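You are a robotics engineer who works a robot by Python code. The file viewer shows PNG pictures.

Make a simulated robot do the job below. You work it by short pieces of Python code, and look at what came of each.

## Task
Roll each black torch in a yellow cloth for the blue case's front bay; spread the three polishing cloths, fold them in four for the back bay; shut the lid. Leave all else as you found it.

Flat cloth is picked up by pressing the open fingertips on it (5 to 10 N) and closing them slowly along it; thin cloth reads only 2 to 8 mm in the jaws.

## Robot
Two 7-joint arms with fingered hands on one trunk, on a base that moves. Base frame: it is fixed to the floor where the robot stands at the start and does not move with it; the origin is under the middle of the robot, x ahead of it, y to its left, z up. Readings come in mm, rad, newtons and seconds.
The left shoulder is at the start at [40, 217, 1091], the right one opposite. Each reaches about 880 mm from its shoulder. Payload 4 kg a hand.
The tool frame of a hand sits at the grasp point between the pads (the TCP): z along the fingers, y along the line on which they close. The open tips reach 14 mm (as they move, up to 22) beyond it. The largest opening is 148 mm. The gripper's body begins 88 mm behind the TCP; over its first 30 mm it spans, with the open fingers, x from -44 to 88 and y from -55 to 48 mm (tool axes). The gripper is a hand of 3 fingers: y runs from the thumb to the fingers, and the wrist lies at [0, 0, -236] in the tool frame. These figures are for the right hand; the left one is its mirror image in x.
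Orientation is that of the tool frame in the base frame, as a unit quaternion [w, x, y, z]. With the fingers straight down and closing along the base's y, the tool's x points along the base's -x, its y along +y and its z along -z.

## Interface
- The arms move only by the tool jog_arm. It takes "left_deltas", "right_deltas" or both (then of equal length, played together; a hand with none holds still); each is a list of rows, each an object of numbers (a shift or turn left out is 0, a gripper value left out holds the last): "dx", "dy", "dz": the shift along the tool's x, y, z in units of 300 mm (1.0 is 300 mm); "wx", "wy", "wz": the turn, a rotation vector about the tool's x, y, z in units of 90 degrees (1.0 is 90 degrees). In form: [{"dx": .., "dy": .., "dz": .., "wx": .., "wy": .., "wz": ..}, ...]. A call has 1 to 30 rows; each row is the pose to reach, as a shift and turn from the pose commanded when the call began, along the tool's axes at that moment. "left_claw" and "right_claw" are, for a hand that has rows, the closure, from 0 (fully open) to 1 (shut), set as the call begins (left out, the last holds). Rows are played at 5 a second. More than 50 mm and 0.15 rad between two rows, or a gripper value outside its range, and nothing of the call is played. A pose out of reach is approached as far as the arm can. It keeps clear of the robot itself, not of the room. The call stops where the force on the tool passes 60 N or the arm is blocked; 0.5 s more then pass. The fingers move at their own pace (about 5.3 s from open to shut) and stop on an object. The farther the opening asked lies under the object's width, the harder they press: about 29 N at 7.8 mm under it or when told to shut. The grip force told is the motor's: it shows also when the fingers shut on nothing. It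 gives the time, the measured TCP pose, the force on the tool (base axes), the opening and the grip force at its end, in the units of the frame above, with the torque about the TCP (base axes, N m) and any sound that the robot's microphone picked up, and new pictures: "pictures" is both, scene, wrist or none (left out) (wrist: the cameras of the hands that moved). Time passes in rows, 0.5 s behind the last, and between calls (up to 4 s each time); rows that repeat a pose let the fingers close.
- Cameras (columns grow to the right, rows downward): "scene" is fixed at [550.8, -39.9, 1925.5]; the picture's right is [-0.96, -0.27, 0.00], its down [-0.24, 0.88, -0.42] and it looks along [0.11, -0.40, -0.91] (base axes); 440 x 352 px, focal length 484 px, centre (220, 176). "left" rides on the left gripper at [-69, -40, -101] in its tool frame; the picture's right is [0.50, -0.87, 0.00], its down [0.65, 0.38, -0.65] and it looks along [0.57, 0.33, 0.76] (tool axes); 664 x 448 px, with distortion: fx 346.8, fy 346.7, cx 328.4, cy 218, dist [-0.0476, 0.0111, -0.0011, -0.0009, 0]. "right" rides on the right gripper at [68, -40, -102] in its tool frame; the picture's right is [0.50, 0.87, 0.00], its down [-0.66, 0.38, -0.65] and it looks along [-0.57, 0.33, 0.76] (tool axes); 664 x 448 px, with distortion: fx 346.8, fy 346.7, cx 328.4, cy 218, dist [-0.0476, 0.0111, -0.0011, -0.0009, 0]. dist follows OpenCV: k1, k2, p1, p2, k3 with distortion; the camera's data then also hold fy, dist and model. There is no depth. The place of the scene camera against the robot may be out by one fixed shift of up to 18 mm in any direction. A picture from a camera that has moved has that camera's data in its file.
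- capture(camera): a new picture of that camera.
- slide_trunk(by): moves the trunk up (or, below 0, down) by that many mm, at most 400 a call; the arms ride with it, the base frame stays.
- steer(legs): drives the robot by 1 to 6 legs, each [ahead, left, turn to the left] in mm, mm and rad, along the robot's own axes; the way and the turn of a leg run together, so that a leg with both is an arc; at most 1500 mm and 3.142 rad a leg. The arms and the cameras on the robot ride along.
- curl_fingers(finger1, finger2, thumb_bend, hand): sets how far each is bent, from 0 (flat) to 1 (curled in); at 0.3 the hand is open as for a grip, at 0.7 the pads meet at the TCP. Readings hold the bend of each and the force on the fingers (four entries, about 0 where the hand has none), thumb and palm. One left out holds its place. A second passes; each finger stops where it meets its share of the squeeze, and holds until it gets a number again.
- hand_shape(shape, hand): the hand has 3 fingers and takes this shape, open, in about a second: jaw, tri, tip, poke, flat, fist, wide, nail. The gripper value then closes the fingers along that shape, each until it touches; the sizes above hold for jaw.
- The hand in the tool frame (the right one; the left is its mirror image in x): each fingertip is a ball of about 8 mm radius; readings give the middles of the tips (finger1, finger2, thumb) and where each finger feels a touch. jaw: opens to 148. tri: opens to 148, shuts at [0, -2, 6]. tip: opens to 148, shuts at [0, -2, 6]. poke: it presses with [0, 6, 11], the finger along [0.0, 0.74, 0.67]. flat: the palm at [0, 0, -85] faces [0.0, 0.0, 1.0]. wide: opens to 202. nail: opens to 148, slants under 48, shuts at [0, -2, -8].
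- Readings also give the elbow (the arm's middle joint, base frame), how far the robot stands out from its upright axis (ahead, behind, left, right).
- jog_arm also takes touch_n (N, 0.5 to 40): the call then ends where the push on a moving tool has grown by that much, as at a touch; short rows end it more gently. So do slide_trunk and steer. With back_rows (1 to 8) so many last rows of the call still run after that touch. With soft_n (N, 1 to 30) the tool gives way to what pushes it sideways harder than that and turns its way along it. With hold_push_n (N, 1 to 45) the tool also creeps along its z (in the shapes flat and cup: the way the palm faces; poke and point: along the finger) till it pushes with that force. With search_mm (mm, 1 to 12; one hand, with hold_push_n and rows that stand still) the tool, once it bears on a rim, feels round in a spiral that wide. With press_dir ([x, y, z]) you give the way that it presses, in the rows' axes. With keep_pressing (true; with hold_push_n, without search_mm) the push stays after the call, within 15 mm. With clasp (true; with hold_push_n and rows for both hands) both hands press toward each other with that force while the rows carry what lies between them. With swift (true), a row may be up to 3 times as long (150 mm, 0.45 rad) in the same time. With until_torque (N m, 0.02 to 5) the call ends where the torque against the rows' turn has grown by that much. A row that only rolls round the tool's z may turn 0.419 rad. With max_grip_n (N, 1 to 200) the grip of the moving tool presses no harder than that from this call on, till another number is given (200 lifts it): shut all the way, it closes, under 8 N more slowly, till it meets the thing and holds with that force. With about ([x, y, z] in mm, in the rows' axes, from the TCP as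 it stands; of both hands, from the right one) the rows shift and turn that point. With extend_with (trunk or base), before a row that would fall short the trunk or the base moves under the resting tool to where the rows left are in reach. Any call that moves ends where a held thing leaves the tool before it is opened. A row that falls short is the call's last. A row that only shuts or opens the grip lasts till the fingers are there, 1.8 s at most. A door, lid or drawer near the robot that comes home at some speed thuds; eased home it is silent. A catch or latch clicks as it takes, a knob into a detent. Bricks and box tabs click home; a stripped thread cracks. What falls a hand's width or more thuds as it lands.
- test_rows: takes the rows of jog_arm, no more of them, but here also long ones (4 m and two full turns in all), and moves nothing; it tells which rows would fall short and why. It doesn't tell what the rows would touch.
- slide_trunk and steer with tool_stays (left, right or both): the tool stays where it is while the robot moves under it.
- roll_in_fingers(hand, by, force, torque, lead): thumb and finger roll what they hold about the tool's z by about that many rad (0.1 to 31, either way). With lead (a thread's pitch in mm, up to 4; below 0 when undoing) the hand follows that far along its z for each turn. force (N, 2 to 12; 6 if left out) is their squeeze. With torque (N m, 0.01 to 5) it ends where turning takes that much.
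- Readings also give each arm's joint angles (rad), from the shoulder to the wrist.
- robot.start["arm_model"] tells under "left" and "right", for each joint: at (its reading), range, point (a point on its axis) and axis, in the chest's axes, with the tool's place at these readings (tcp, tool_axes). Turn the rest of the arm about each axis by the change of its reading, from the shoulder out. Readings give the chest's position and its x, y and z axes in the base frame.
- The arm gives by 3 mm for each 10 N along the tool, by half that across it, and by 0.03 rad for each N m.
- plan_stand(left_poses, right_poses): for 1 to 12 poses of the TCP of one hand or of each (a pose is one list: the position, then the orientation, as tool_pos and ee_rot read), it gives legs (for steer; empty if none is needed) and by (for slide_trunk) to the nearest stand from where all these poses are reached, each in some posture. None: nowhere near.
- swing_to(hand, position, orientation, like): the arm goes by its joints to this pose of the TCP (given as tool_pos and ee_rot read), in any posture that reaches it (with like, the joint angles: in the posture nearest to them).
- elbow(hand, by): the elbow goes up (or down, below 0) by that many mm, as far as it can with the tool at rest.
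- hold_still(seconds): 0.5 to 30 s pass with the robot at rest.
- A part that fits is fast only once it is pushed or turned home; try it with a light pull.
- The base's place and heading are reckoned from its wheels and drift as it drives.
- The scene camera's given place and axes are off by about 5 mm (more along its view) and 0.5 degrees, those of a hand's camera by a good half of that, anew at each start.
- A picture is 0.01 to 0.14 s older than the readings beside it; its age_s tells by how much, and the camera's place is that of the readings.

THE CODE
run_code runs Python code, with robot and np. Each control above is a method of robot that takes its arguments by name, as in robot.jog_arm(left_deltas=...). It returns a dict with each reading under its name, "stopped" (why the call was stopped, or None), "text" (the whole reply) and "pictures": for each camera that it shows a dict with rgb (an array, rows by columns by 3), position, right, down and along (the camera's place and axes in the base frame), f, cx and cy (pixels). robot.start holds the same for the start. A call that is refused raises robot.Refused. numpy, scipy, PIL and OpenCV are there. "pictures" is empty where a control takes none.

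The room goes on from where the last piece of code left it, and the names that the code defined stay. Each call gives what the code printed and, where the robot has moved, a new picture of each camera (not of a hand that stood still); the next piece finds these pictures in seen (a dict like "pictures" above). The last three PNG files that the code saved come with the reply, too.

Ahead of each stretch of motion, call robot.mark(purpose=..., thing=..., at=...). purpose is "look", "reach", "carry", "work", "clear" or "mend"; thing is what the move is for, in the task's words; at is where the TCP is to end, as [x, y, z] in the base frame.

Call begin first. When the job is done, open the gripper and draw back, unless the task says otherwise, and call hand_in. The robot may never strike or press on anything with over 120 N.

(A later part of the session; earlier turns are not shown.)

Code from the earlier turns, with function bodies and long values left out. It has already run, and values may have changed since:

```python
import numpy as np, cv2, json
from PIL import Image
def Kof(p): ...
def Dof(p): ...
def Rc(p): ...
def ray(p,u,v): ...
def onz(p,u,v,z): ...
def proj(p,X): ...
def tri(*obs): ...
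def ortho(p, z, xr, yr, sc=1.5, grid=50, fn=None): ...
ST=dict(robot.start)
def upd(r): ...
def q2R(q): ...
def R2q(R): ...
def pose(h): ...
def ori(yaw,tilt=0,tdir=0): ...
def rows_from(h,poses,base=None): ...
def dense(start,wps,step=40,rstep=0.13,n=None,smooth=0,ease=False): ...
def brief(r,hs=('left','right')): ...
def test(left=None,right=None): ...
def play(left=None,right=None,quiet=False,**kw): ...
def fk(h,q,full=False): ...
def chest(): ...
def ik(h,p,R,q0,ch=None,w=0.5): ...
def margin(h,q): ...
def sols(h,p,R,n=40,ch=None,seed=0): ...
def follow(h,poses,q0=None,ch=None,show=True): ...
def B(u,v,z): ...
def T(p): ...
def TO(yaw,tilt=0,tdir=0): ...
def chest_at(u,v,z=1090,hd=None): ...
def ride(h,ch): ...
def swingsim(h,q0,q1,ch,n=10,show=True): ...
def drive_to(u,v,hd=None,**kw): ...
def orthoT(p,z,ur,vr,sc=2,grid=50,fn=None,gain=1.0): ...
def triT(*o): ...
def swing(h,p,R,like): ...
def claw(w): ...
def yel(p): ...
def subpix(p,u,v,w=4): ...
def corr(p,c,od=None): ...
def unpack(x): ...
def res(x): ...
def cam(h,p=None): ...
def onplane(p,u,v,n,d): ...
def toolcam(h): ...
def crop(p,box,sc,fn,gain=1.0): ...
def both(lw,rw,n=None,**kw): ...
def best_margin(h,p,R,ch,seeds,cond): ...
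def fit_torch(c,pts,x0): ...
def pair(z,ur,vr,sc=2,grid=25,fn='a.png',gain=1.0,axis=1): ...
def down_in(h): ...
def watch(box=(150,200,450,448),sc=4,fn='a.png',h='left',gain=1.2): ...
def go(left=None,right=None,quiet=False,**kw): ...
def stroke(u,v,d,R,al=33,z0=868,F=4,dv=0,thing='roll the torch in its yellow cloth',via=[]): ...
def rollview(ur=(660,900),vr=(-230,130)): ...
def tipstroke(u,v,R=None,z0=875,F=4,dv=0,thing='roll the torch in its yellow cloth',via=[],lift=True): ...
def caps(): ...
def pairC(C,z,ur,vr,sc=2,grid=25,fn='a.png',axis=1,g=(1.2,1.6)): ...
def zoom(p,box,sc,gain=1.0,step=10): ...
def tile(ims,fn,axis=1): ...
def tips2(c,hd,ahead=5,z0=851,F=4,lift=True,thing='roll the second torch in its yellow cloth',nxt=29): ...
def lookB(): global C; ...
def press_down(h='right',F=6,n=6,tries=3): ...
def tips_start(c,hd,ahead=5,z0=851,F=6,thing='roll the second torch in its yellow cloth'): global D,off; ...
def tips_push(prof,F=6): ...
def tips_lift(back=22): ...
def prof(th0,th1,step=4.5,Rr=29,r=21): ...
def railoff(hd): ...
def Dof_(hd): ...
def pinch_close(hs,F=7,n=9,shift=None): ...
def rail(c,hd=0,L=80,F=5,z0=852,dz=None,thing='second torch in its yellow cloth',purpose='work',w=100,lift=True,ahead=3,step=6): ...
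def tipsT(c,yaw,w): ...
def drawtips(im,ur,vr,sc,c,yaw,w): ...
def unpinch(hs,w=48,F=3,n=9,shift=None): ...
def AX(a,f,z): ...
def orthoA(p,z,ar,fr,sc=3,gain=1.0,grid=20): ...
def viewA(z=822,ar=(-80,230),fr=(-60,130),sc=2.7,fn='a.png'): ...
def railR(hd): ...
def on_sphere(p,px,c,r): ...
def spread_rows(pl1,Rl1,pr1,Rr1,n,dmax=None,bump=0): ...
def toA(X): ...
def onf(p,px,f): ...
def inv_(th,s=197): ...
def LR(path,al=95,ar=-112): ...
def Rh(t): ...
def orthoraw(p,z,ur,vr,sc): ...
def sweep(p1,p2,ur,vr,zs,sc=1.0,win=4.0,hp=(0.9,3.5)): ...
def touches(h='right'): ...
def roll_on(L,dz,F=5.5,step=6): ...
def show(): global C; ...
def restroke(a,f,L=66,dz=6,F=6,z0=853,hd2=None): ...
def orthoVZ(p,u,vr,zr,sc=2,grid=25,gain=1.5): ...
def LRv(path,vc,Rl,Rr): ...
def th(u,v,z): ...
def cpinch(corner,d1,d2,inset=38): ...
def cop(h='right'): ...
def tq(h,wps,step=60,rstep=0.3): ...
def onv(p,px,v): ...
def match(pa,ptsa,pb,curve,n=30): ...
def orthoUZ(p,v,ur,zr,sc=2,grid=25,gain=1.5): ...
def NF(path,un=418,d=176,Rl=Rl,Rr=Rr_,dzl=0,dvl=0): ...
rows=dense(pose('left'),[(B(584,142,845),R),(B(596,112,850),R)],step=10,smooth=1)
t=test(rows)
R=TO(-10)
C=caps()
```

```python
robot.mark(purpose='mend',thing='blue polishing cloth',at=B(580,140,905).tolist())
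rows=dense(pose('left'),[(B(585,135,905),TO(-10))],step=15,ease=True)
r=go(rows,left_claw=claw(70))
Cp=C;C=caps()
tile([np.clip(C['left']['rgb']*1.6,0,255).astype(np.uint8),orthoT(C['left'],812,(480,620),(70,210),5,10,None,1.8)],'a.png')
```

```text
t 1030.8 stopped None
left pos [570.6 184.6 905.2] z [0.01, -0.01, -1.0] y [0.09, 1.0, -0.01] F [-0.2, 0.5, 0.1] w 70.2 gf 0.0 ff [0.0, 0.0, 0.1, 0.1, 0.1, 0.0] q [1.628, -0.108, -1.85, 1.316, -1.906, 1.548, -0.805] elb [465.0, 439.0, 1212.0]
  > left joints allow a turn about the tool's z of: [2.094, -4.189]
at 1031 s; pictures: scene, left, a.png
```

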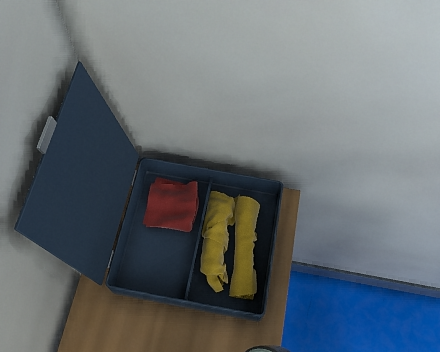

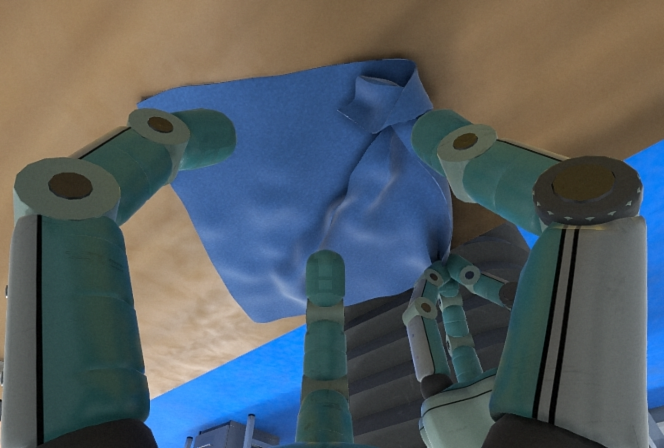

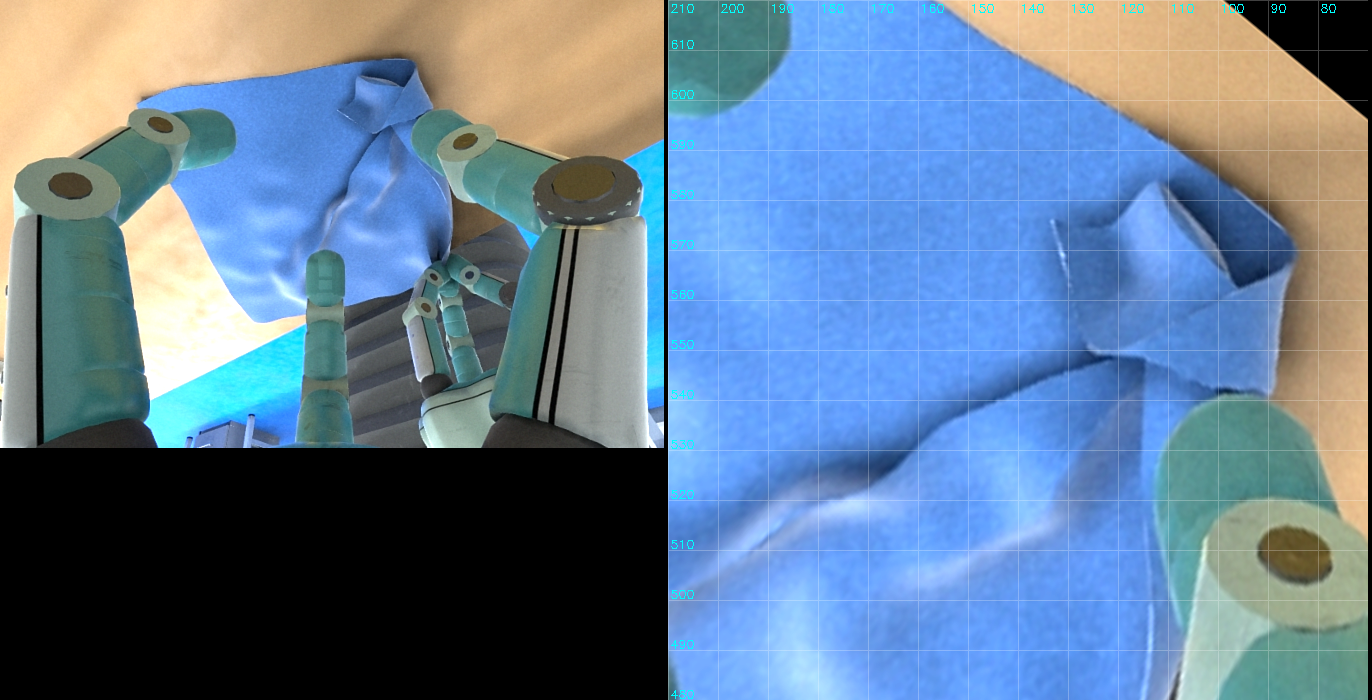

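```python
robot.mark(purpose='mend',thing='blue polishing cloth',at=B(566,156,816).tolist())
r=upd(robot.curl_fingers(finger1=.68,finger2=.68,thumb_bend=.66,hand='left'));print(ST['left_bend'],ST['left_fingertips'])
R=TO(-10,1.5,-100)
rows=dense(pose('left'),[(B(568,168,850),R),(B(568,166,822),R),(B(566,156,818.5),R)],step=18)
r=go(rows,quiet=True)
r=press_down('left',F=4,n=4);brief(r,['left'])
C=caps();a=np.clip(C['left']['rgb']*1.7,0,255).astype(np.uint8)
r=upd(robot.curl_fingers(thumb_bend=.28,hand='left'));brief(r,['left']);print(ST['left_bend'],ST['left_fingertips'])
C=caps()
tile([a,np.clip(C['left']['rgb']*1.7,0,255).astype(np.uint8)],'a.png')
```

```text
[0.67, 0.67, 0.66] [[-11.6, 7.4, 5.6], [12.3, 6.7, 6.3], [0.2, -14.7, 6.1]]
t 1034.4 stopped None
left pos [550.6 203.5 815.4] z [-0.01, -0.02, -1.0] y [0.09, 1.0, -0.02] F [-0.8, 1.1, 4.4] w 8.8 gf 0.1 ff [0.0, 0.1, 0.0, 0.1, 0.0, 0.0] q [1.468, -0.059, -1.92, 1.367, -2.002, 1.41, -0.705] elb [463.0, 458.0, 1152.0]
  > left joints allow a turn about the tool's z of: [2.269, -4.189]
t 1035.8 stopped None
left pos [550.9 203.4 815.2] z [-0.0, -0.02, -1.0] y [0.09, 1.0, -0.02] F [-0.8, 0.3, 5.1] w 64.5 gf 0.1 ff [0.0, 0.1, 0.1, 0.0, 0.1, 0.0] q [1.468, -0.059, -1.92, 1.365, -2.002, 1.41, -0.707] elb [463.0, 457.0, 1151.0]
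[0.68, 0.69, 0.36] [[-9.5, 6.0, 5.4], [9.3, 5.2, 4.7], [0.6, -73.3, 7.8]]
at 1036 s; pictures: scene, left, a.png
```

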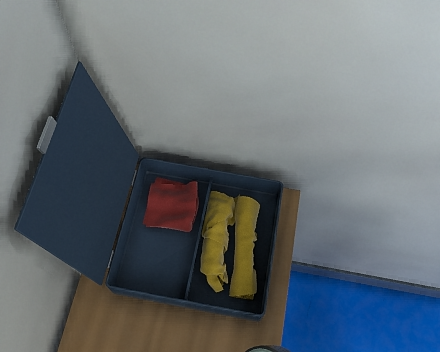

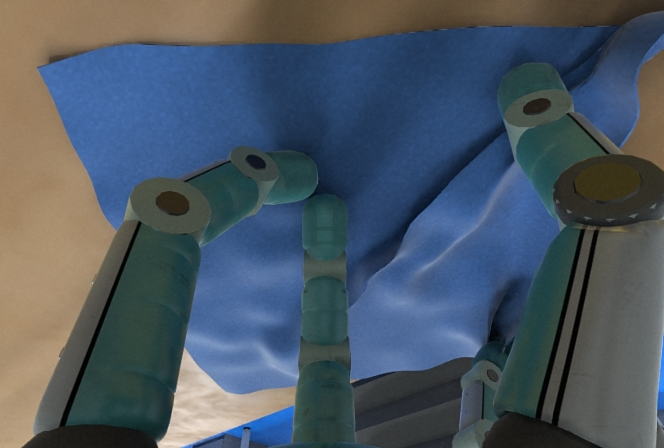

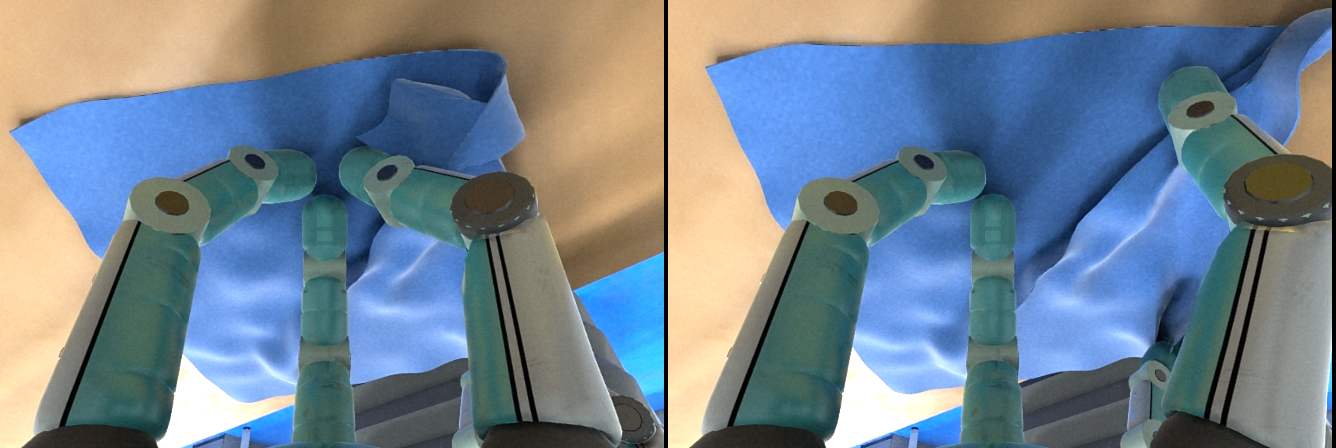

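```python
robot.mark(purpose='reach',thing='blue polishing cloth',at=B(565,60,900).tolist())
rows=dense(pose('left'),[(B(566,150,850),TO(-10)),(B(560,60,905),TO(-15))],step=22,smooth=1,ease=True)
t=test(rows)
if 'every row' in t['text']:
    r=go(rows,left_claw=claw(70))
    Cp=C;C=caps()
    tile([np.clip(C['left']['rgb']*1.6,0,255).astype(np.uint8),orthoT(C['left'],808,(400,660),(0,260),2.8,20,None,1.8)],'a.png')
```

```text
every row is in reach
left fingertips at the last pose, as now bent (base frame): [[563.0, 112.0, 898.0], [543.0, 115.0, 898.0], [539.0, 33.0, 896.0]]
t 1038.2 stopped None
left pos [552.3 107.4 902.9] z [-0.01, -0.0, -1.0] y [0.18, 0.98, -0.0] F [-0.1, 0.5, -0.7] w 69.9 gf 0.1 ff [0.0, 0.0, 0.0, 0.1, 0.0, 0.0] q [1.613, -0.321, -1.857, 1.105, -1.859, 1.573, -0.908] elb [450.0, 363.0, 1205.0]
  > left joints allow a turn about the tool's z of: [2.094, -4.189]
at 1038 s; pictures: scene, left, a.png
```

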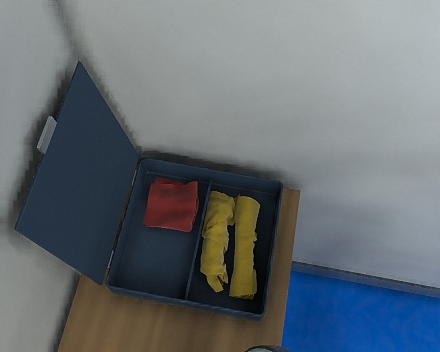

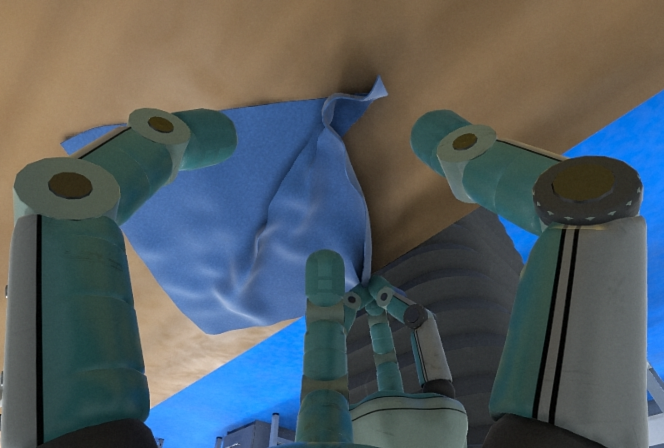

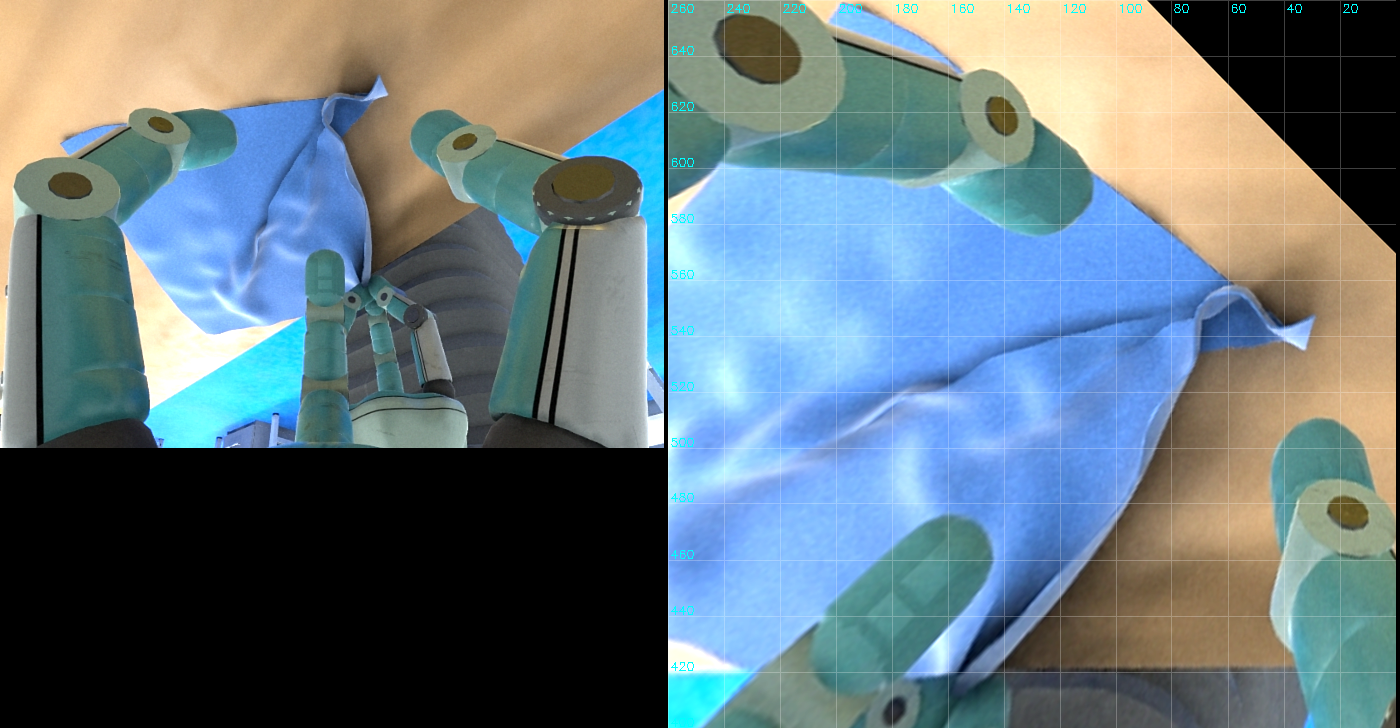

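```python
tile([zoom(C['left'],(295,60,405,170),7,1.9,10),np.rot90(zoom(C['right'],(20,200,260,420),3.2,2.6,20),2)],'a.png')
print(T(C['left']['position']))
```

```text
[ 614.1    4.2 1002.9]
at 1038 s; pictures: a.png
```

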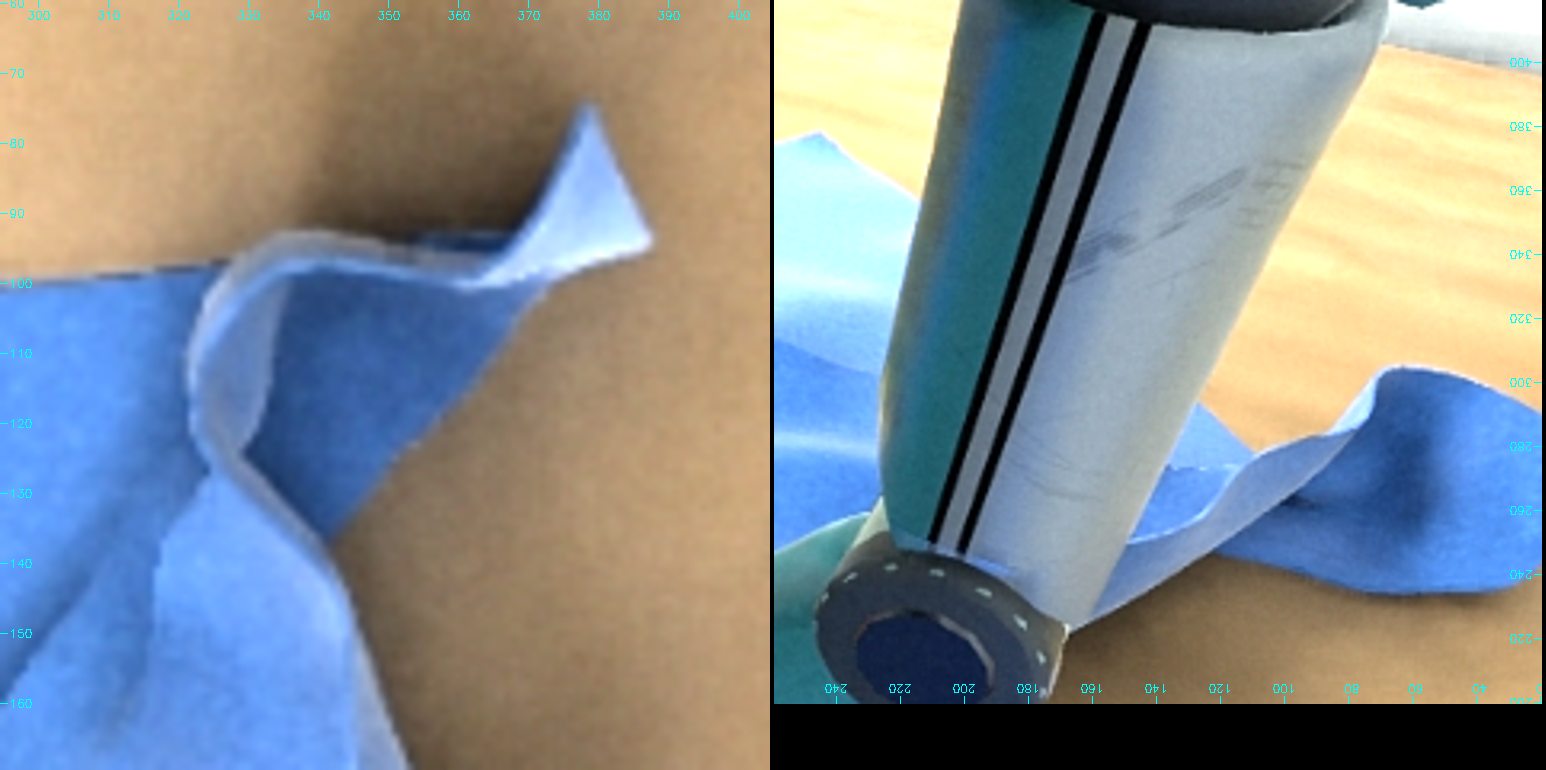

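```python
L,Rr=C['left'],C['right']
match(L,[(324,122),(326,105),(338,97),(350,99),(362,99),(370,90)],Rr,[(150,248),(125,255),(113,272),(85,285),(74,297),(62,305),(40,301),(20,291),(0,282)])
for p in [(378,75),(387,94),(370,100),(342,136)]: print(p,[np.round(T(onz(L,*p,z)))[:2].tolist() for z in (802,815,830,845)])
Image.fromarray(np.rot90(zoom(Rr,(0,200,160,340),5,2.6,20),2)).save('a.png')
```

```text
(324, 122) [74.0, 297.0] [555.0, 64.0, 826.0] [0.0, 0.0]
(326, 105) [53.0, 303.0] [562.0, 56.0, 829.0] [0.1, 0.1]
(338, 97) [37.0, 300.0] [561.0, 48.0, 830.0] [0.0, 0.0]
(350, 99) [28.0, 295.0] [556.0, 44.0, 831.0] [0.0, 0.0]
(362, 99) [17.0, 289.0] [552.0, 40.0, 832.0] [0.1, 0.1]
(370, 90) [6.0, 284.0] [552.0, 34.0, 831.0] [0.0, 0.0]
(378, 75) [[545.0, 30.0], [550.0, 29.0], [555.0, 27.0], [560.0, 25.0]]
(387, 94) [[533.0, 34.0], [538.0, 32.0], [544.0, 30.0], [550.0, 27.0]]
(370, 100) [[537.0, 43.0], [542.0, 41.0], [548.0, 38.0], [554.0, 35.0]]
(342, 136) [[532.0, 71.0], [537.0, 67.0], [544.0, 62.0], [550.0, 57.0]]
at 1038 s; pictures: a.png
```

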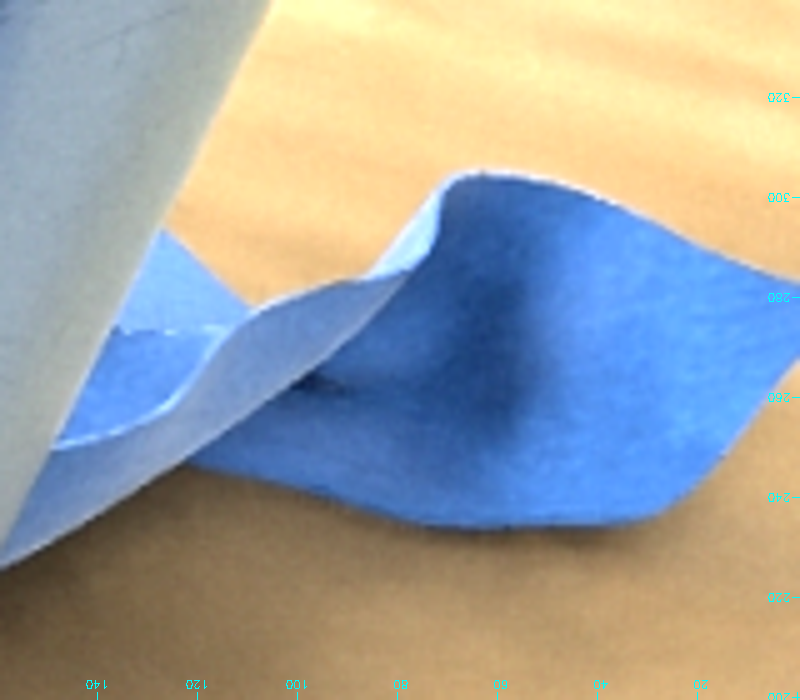

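```python
robot.mark(purpose='reach',thing='blue polishing cloth',at=B(550,43,824).tolist())
R=TO(-102)
rows=dense(pose('left'),[(B(560,42,865),R),(B(559,42,825),R)],step=16,ease=True)
t=test(rows)
if 'every row' in t['text']:
    r=go(rows,left_claw=claw(40))
    C=caps()
    tile([zoom(C['left'],(180,40,480,300),2.6,2.0,20),np.rot90(zoom(C['right'],(0,200,200,400),3.4,2.6,20),2)],'a.png')
```

```text
every row is in reach
left fingertips at the last pose, as now bent (base frame): [[571.0, 51.0, 819.0], [579.0, 124.0, 819.0], [511.0, 95.0, 819.0]]
t 1042.1 stopped None
left pos [554.3  89.2 824.5] z [-0.0, 0.01, -1.0] y [0.99, -0.12, -0.0] F [-0.2, 0.8, 0.5] w 39.0 gf 0.0 ff [0.0, 0.1, 0.0, 0.0, 0.0, 0.1] q [1.403, -0.408, -1.854, 0.895, -2.025, 1.56, -2.484] elb [432.0, 332.0, 1136.0]
  > left joints allow a turn about the tool's z of: [0.524, -4.363]
at 1042 s; pictures: scene, left, a.png
```

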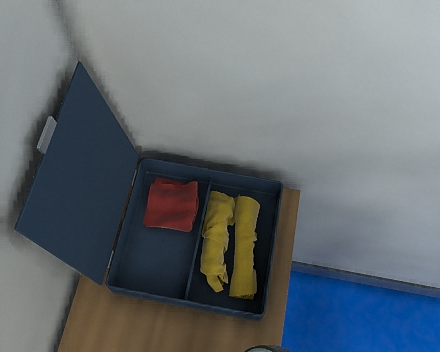

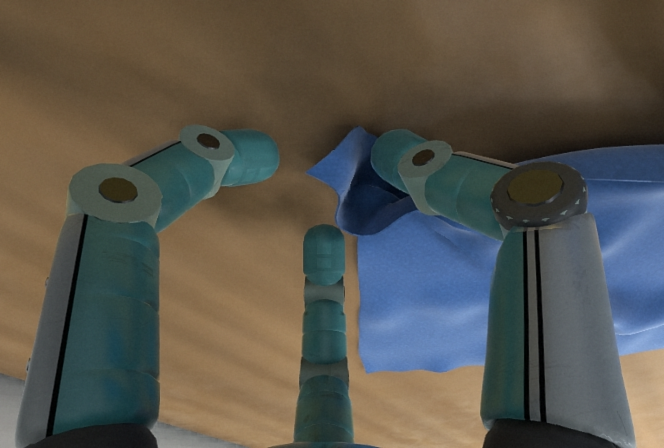

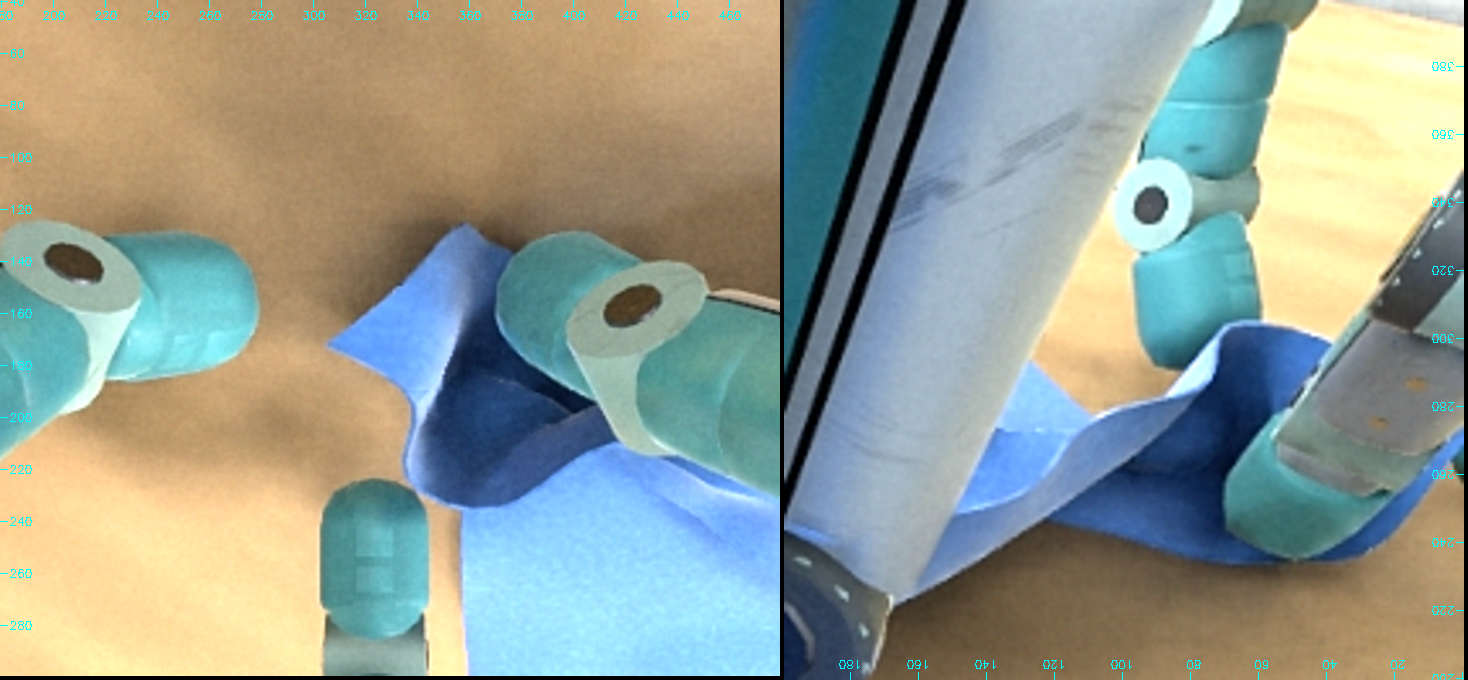

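```python
R=TO(-102)
r=play([(B(559-min(k,6)*1.3,42,824),R) for k in range(1,9)],left_claw=1.0,quiet=True);print(ST['left_gripper_force'],ST['left_ft_force'])
robot.mark(purpose='work',thing='blue polishing cloth',at=B(440,300,1060).tolist())
l,rr=spread_rows(B(592,110,890),TO(-30),B(422,160,890),TO(0,4,0),12)
t=test(l,rr)
if 'every row' in t['text']:
    r=go(l,rr)
    C=caps()
    tile([np.clip(C['left']['rgb']*1.7,0,255).astype(np.uint8),np.clip(C['right']['rgb']*2.0,0,255).astype(np.uint8)],'a.png')
```

```text
29.0 [0.0, 0.7, 0.2]
every row is in reach
left fingertips at the last pose, as now bent (base frame): [[586.0, 162.0, 883.0], [577.0, 167.0, 882.0], [576.0, 153.0, 883.0]]
right fingertips at the last pose, as now bent (base frame): [[400.0, 199.0, 882.0], [408.0, 199.0, 885.0], [408.0, 189.0, 883.0]]
Traceback (most recent call last):
  File "code369", line 7, in <module>
    r=go(l,rr)
  File "code52", line 4, in go
    r=play(left,right,quiet=True,**kw)
  File "code4", line 52, in play
    r=upd(robot.jog_arm(**kw))
          ~~~~~~~~~~~~~^^^^^^
Refused: row 6 steps farther than a row can; nothing moved
at 1044 s; pictures: scene, left
```

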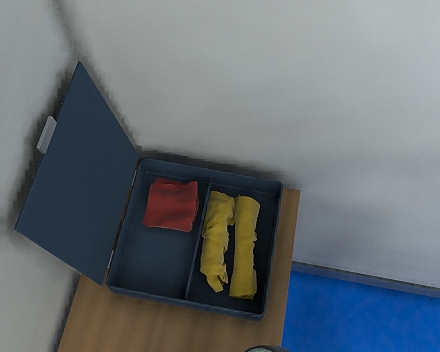

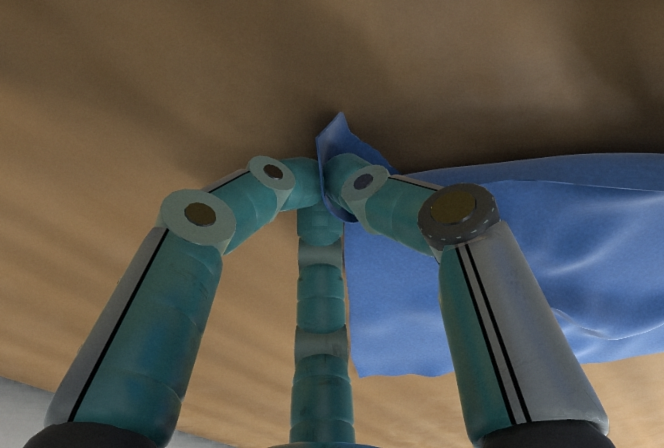

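```python
l,rr=spread_rows(B(604,270,1062),TO(-5),B(422,270,1062),TO(0,4,0),21)
t=test(l,rr)
if 'every row' in t['text']:
    r=go(l,rr)
    C=caps()
    tile([np.clip(C['left']['rgb']*1.6,0,255).astype(np.uint8),np.clip(C['right']['rgb']*2.0,0,255).astype(np.uint8)],'a.png')
```

```text
every row is in reach
left fingertips at the last pose, as now bent (base frame): [[583.0, 325.0, 1054.0], [573.0, 326.0, 1053.0], [578.0, 313.0, 1054.0]]
right fingertips at the last pose, as now bent (base frame): [[390.0, 308.0, 1054.0], [398.0, 309.0, 1057.0], [398.0, 299.0, 1055.0]]
t 1049.8 stopped None
left pos [ 577.7  321.5 1061.3] z [0.0, -0.0, -1.0] y [0.0, 1.0, -0.0] F [0.3, 0.5, 0.2] w 0.0 gf 29.2 ff [0.1, 0.0, 0.1, 0.0, 0.0, 0.0] q [1.77, 0.257, -1.543, 1.55, -2.058, 2.023, -1.037] elb [447.0, 570.0, 1272.0]
right pos [ 396.7  306.1 1062.1] z [0.07, 0.0, -1.0] y [-0.08, 1.0, -0.0] F [0.3, 0.1, 0.1] w 0.0 gf 29.1 ff [0.0, 0.0, 0.0, 0.0, 0.0, 0.0] q [1.89, 0.152, -1.518, 2.161, 2.395, -1.829, 1.019] elb [487.0, 49.0, 1315.0]
  > left joints allow a turn about the tool's z of: [1.92, -4.538]
  > right joints allow a turn about the tool's z of: [3.142, -4.712]
at 1050 s; pictures: scene, right, left, a.png
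```

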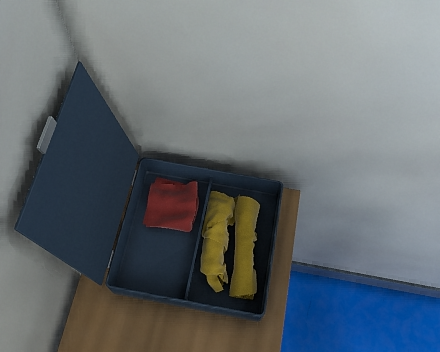

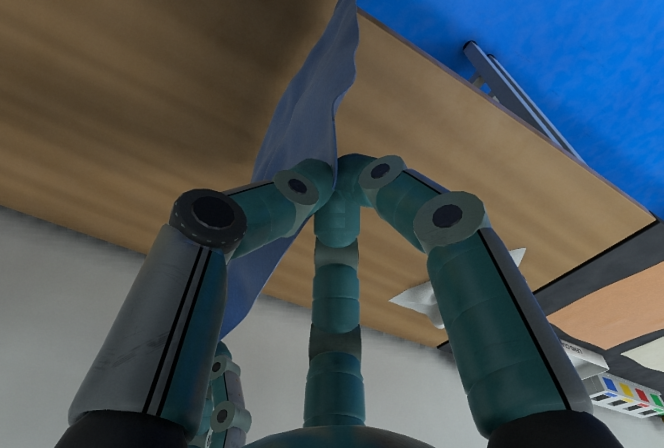

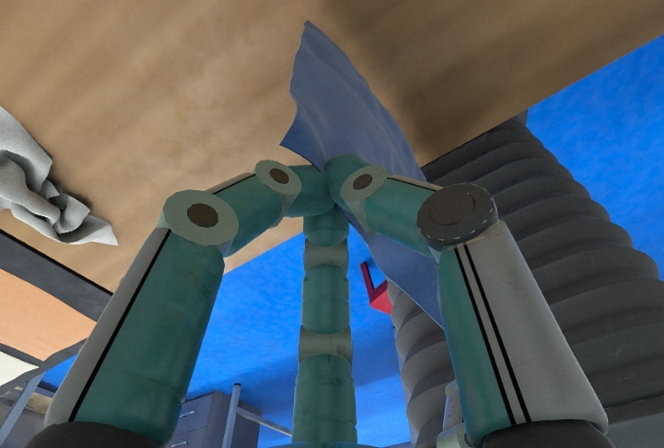

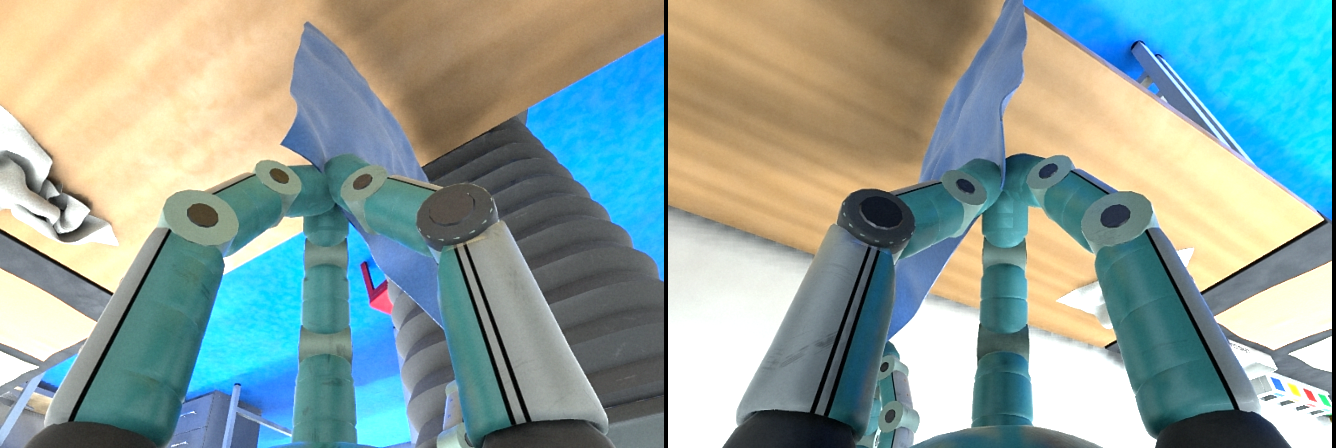

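```python
robot.mark(purpose='work',thing='blue polishing cloth',at=B(417,160,828).tolist())
path=[(400,1062),(392,1032),(310,947),(218,857),(180,832),(160,828)]
l,rr=both(*NF(path,417,188,TO(-3),TO(0,3,0)),step=24,smooth=1,ease=True)
print(len(l));t=test(l,rr)
if 'every row' in t['text']:
    r=go(l,rr)
    C=caps()
    tile([np.clip(C['left']['rgb']*1.5,0,255).astype(np.uint8),np.clip(C['right']['rgb']*2.0,0,255).astype(np.uint8)],'a.png')
    pairC(C,804,(360,680),(110,430),2,20,'b.png',g=(1.5,2.0))
```

```text
23
every row is in reach
left fingertips at the last pose, as now bent (base frame): [[592.0, 213.0, 824.0], [582.0, 214.0, 820.0], [590.0, 203.0, 821.0]]
right fingertips at the last pose, as now bent (base frame): [[396.0, 197.0, 820.0], [405.0, 198.0, 823.0], [404.0, 188.0, 821.0]]
t 1055.5 stopped None
left pos [589.3 209.5 827.3] z [-0.0, 0.0, -1.0] y [-0.03, 1.0, 0.0] F [-0.8, 0.0, 0.5] w 0.0 gf 29.0 ff [0.0, 0.0, 0.1, 0.0, 0.1, 0.0] q [1.344, -0.065, -1.67, 1.194, -2.269, 1.691, -0.859] elb [457.0, 453.0, 1116.0]
right pos [402.4 194.1 827.7] z [0.05, 0.01, -1.0] y [-0.08, 1.0, 0.0] F [0.8, -0.2, 0.0] w 0.0 gf 29.2 ff [0.0, 0.0, 0.0, 0.0, 0.0, 0.0] q [1.321, 0.471, -1.84, 2.334, 1.646, -1.782, 0.913] elb [477.0, -67.0, 1109.0]
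  > left joints allow a turn about the tool's z of: [2.269, -4.189]
  > right joints allow a turn about the tool's z of: [2.094, -3.84]
at 1056 s; pictures: scene, right, left, a.png, b.png
```

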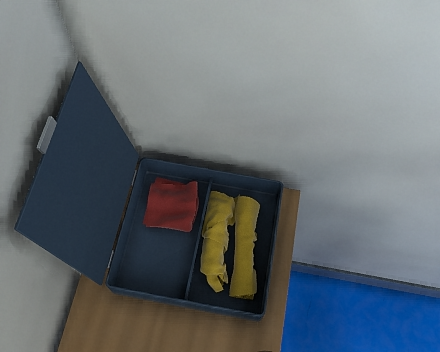

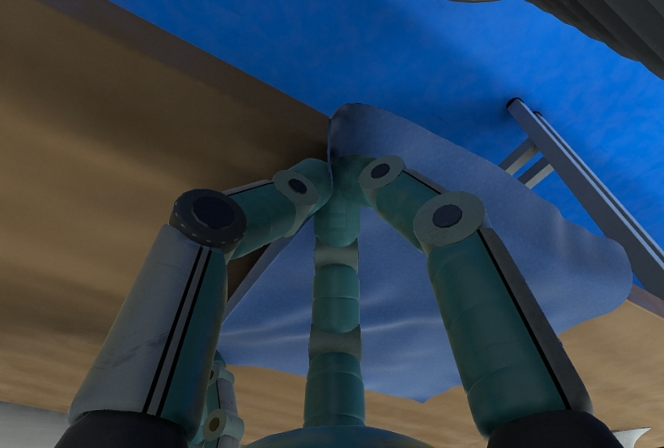

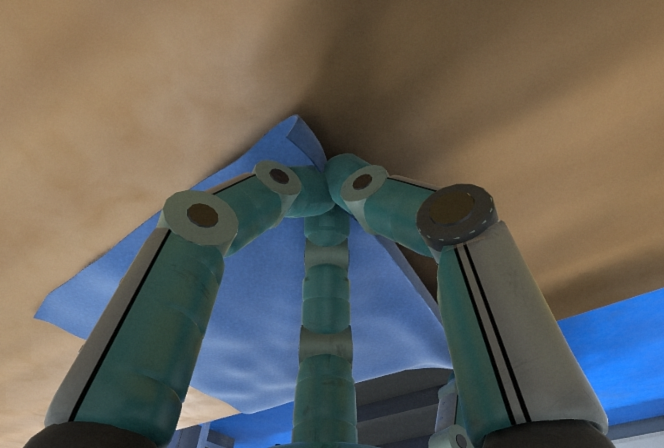

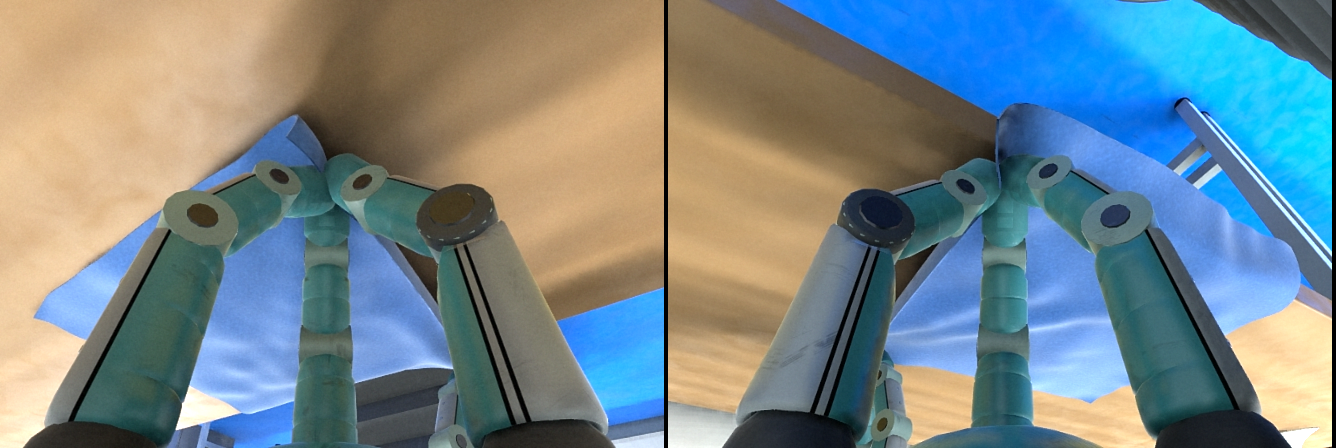

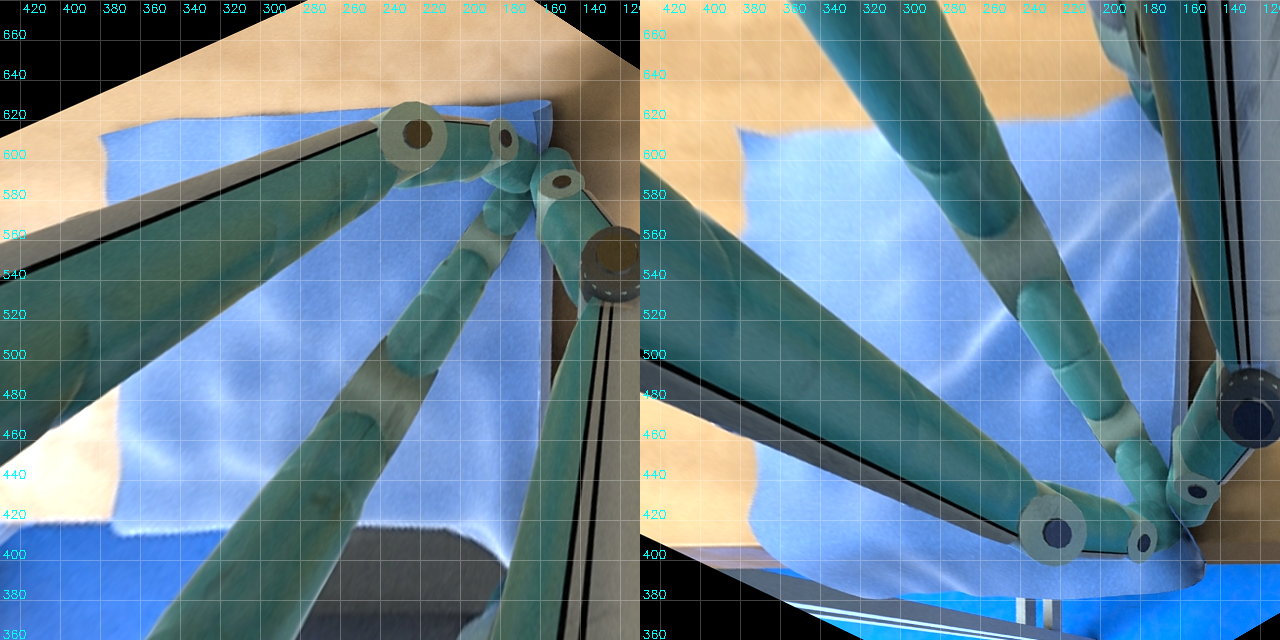

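```python
robot.mark(purpose='work',thing='blue polishing cloth',at=B(409,362,828).tolist())
path=[(198,870,416,0),(258,894,414,6),(312,874,411,16),(346,843,409,24),(360,828,409,28)]
lw=[(B(u+188,v-3*(tl/28),z),TO(-3,tl,-90)) for v,z,u,tl in path];rw=[(B(u,v+3*(tl/28),z),TO(0,max(tl,.1),-90)) for v,z,u,tl in path]
l,rr=both(lw,rw,step=16,smooth=1,ease=True)
print(len(l));t=test(l,rr)
if 'every row' in t['text']:
    r=go(l,rr)
    C=caps()
    tile([np.clip(C['left']['rgb']*1.5,0,255).astype(np.uint8),np.clip(C['right']['rgb']*2.0,0,255).astype(np.uint8)],'a.png')
    pairC(C,806,(360,680),(160,440),2,20,'b.png',g=(1.5,2.0))
```

```text
18
every row is in reach
left fingertips at the last pose, as now bent (base frame): [[566.0, 408.0, 824.0], [558.0, 406.0, 820.0], [565.0, 398.0, 825.0]]
right fingertips at the last pose, as now bent (base frame): [[370.0, 395.0, 820.0], [378.0, 398.0, 822.0], [377.0, 388.0, 825.0]]
t 1060.4 stopped None
left pos [564.  408.1 828.4] z [0.04, -0.47, -0.88] y [-0.02, 0.88, -0.47] F [-1.9, -0.7, -0.1] w 0.0 gf 29.7 ff [0.1, 0.1, 0.1, 0.0, 0.1, 0.0] q [1.082, 0.693, -1.337, 1.682, -2.025, 1.333, -1.124] elb [348.0, 709.0, 1064.0]
right pos [376.2 397.7 828.2] z [0.04, -0.47, -0.88] y [-0.08, 0.88, -0.47] F [1.7, -0.8, 0.2] w 0.0 gf 28.7 ff [0.0, 0.1, 0.0, 0.0, 0.0, 0.0] q [1.288, -0.407, -1.841, 1.382, 2.332, -2.332, 1.147] elb [432.0, 242.0, 1100.0]
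  > left joints allow a turn about the tool's z of: [1.92, -4.712]
  > right joints allow a turn about the tool's z of: [1.745, -4.363]
at 1060 s; pictures: scene, right, left, a.png, b.png
```

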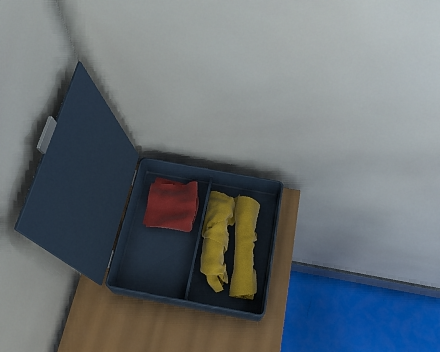

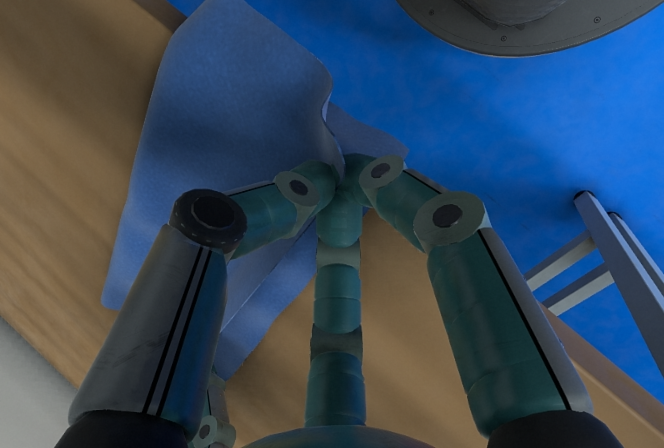

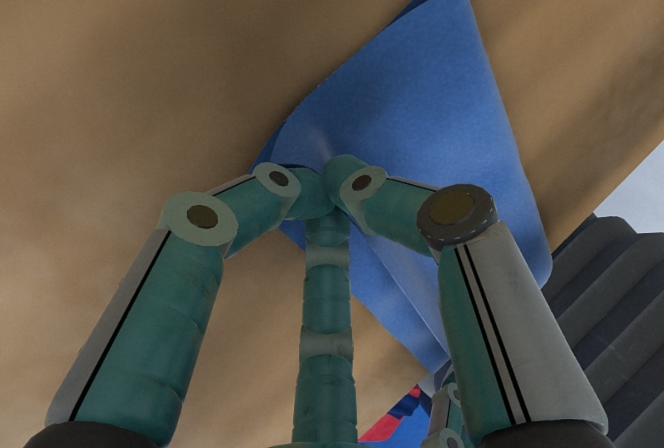

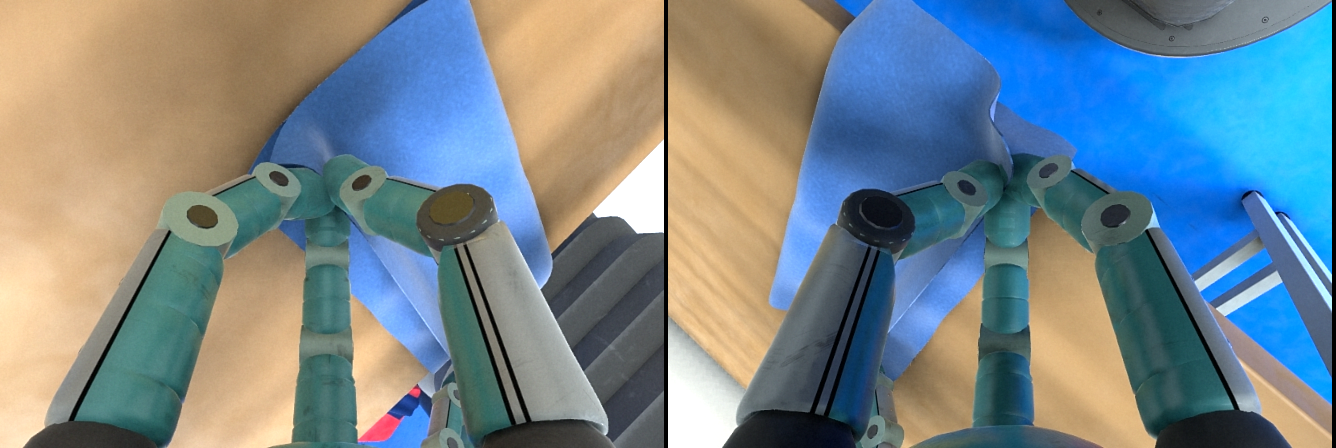

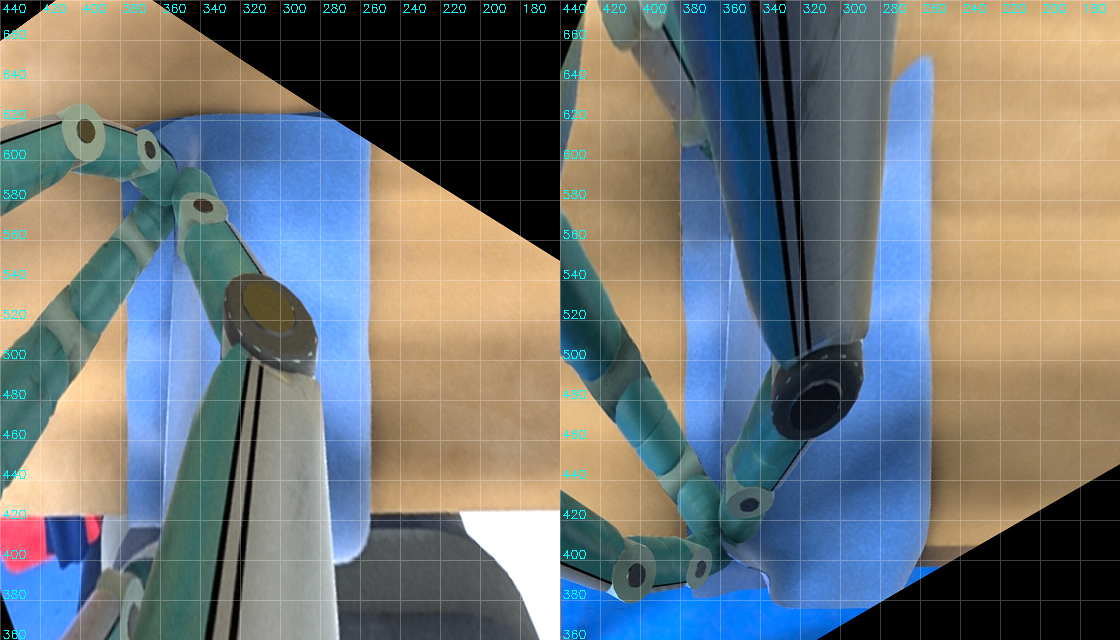

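```python
robot.mark(purpose='clear',thing='blue polishing cloth',at=B(409,400,900).tolist())
Rl,Rr_=TO(-3,28,-90),TO(0,28,-90)
l=[(B(597,362,828),Rl),(B(597,366,828),Rl)];rr=[(B(409,368,828),Rr_),(B(409,372,828),Rr_)]
r=go(l,rr,quiet=True)
l=[(B(597,366+k,829),Rl) for k in range(5)];rr=[(B(409,372+k,829),Rr_) for k in range(5)]
l+=dense(l[-1],[(B(600,392,845),TO(-3,24,-90)),(B(612,420,915),TO(30,8,-90))],n=9,smooth=1)
rr+=dense(rr[-1],[(B(409,395,845),TO(0,24,-90)),(B(405,390,905),TO(10,6,-90))],n=9,smooth=1)
t=test(l,rr)
if 'every row' in t['text']:
    r=go(l,rr,left_claw=claw(44),right_claw=claw(44))
    C=caps()
    tile([np.clip(C['left']['rgb']*1.5,0,255).astype(np.uint8),np.clip(C['right']['rgb']*2.0,0,255).astype(np.uint8)],'a.png')
    pairC(C,806,(360,680),(160,440),2,20,'b.png',g=(1.5,2.0))
```

```text
right hand would fall short: row 3, 4, 5, 6, 7 (row 3: the arm would meet the robot's body; short by 3.0 mm and 0.0 rad; another posture of the arm reaches the last pose; with extend_with the robot looks for a place from which the rows are in reach)
left fingertips at the last pose, as now bent (base frame): [[573.0, 473.0, 911.0], [567.0, 468.0, 907.0], [578.0, 464.0, 909.0]]
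right fingertips at the last pose, as now bent (base frame): [[363.0, 424.0, 897.0], [370.0, 427.0, 900.0], [372.0, 417.0, 899.0]]
at 1062 s; pictures: scene, right, left
```

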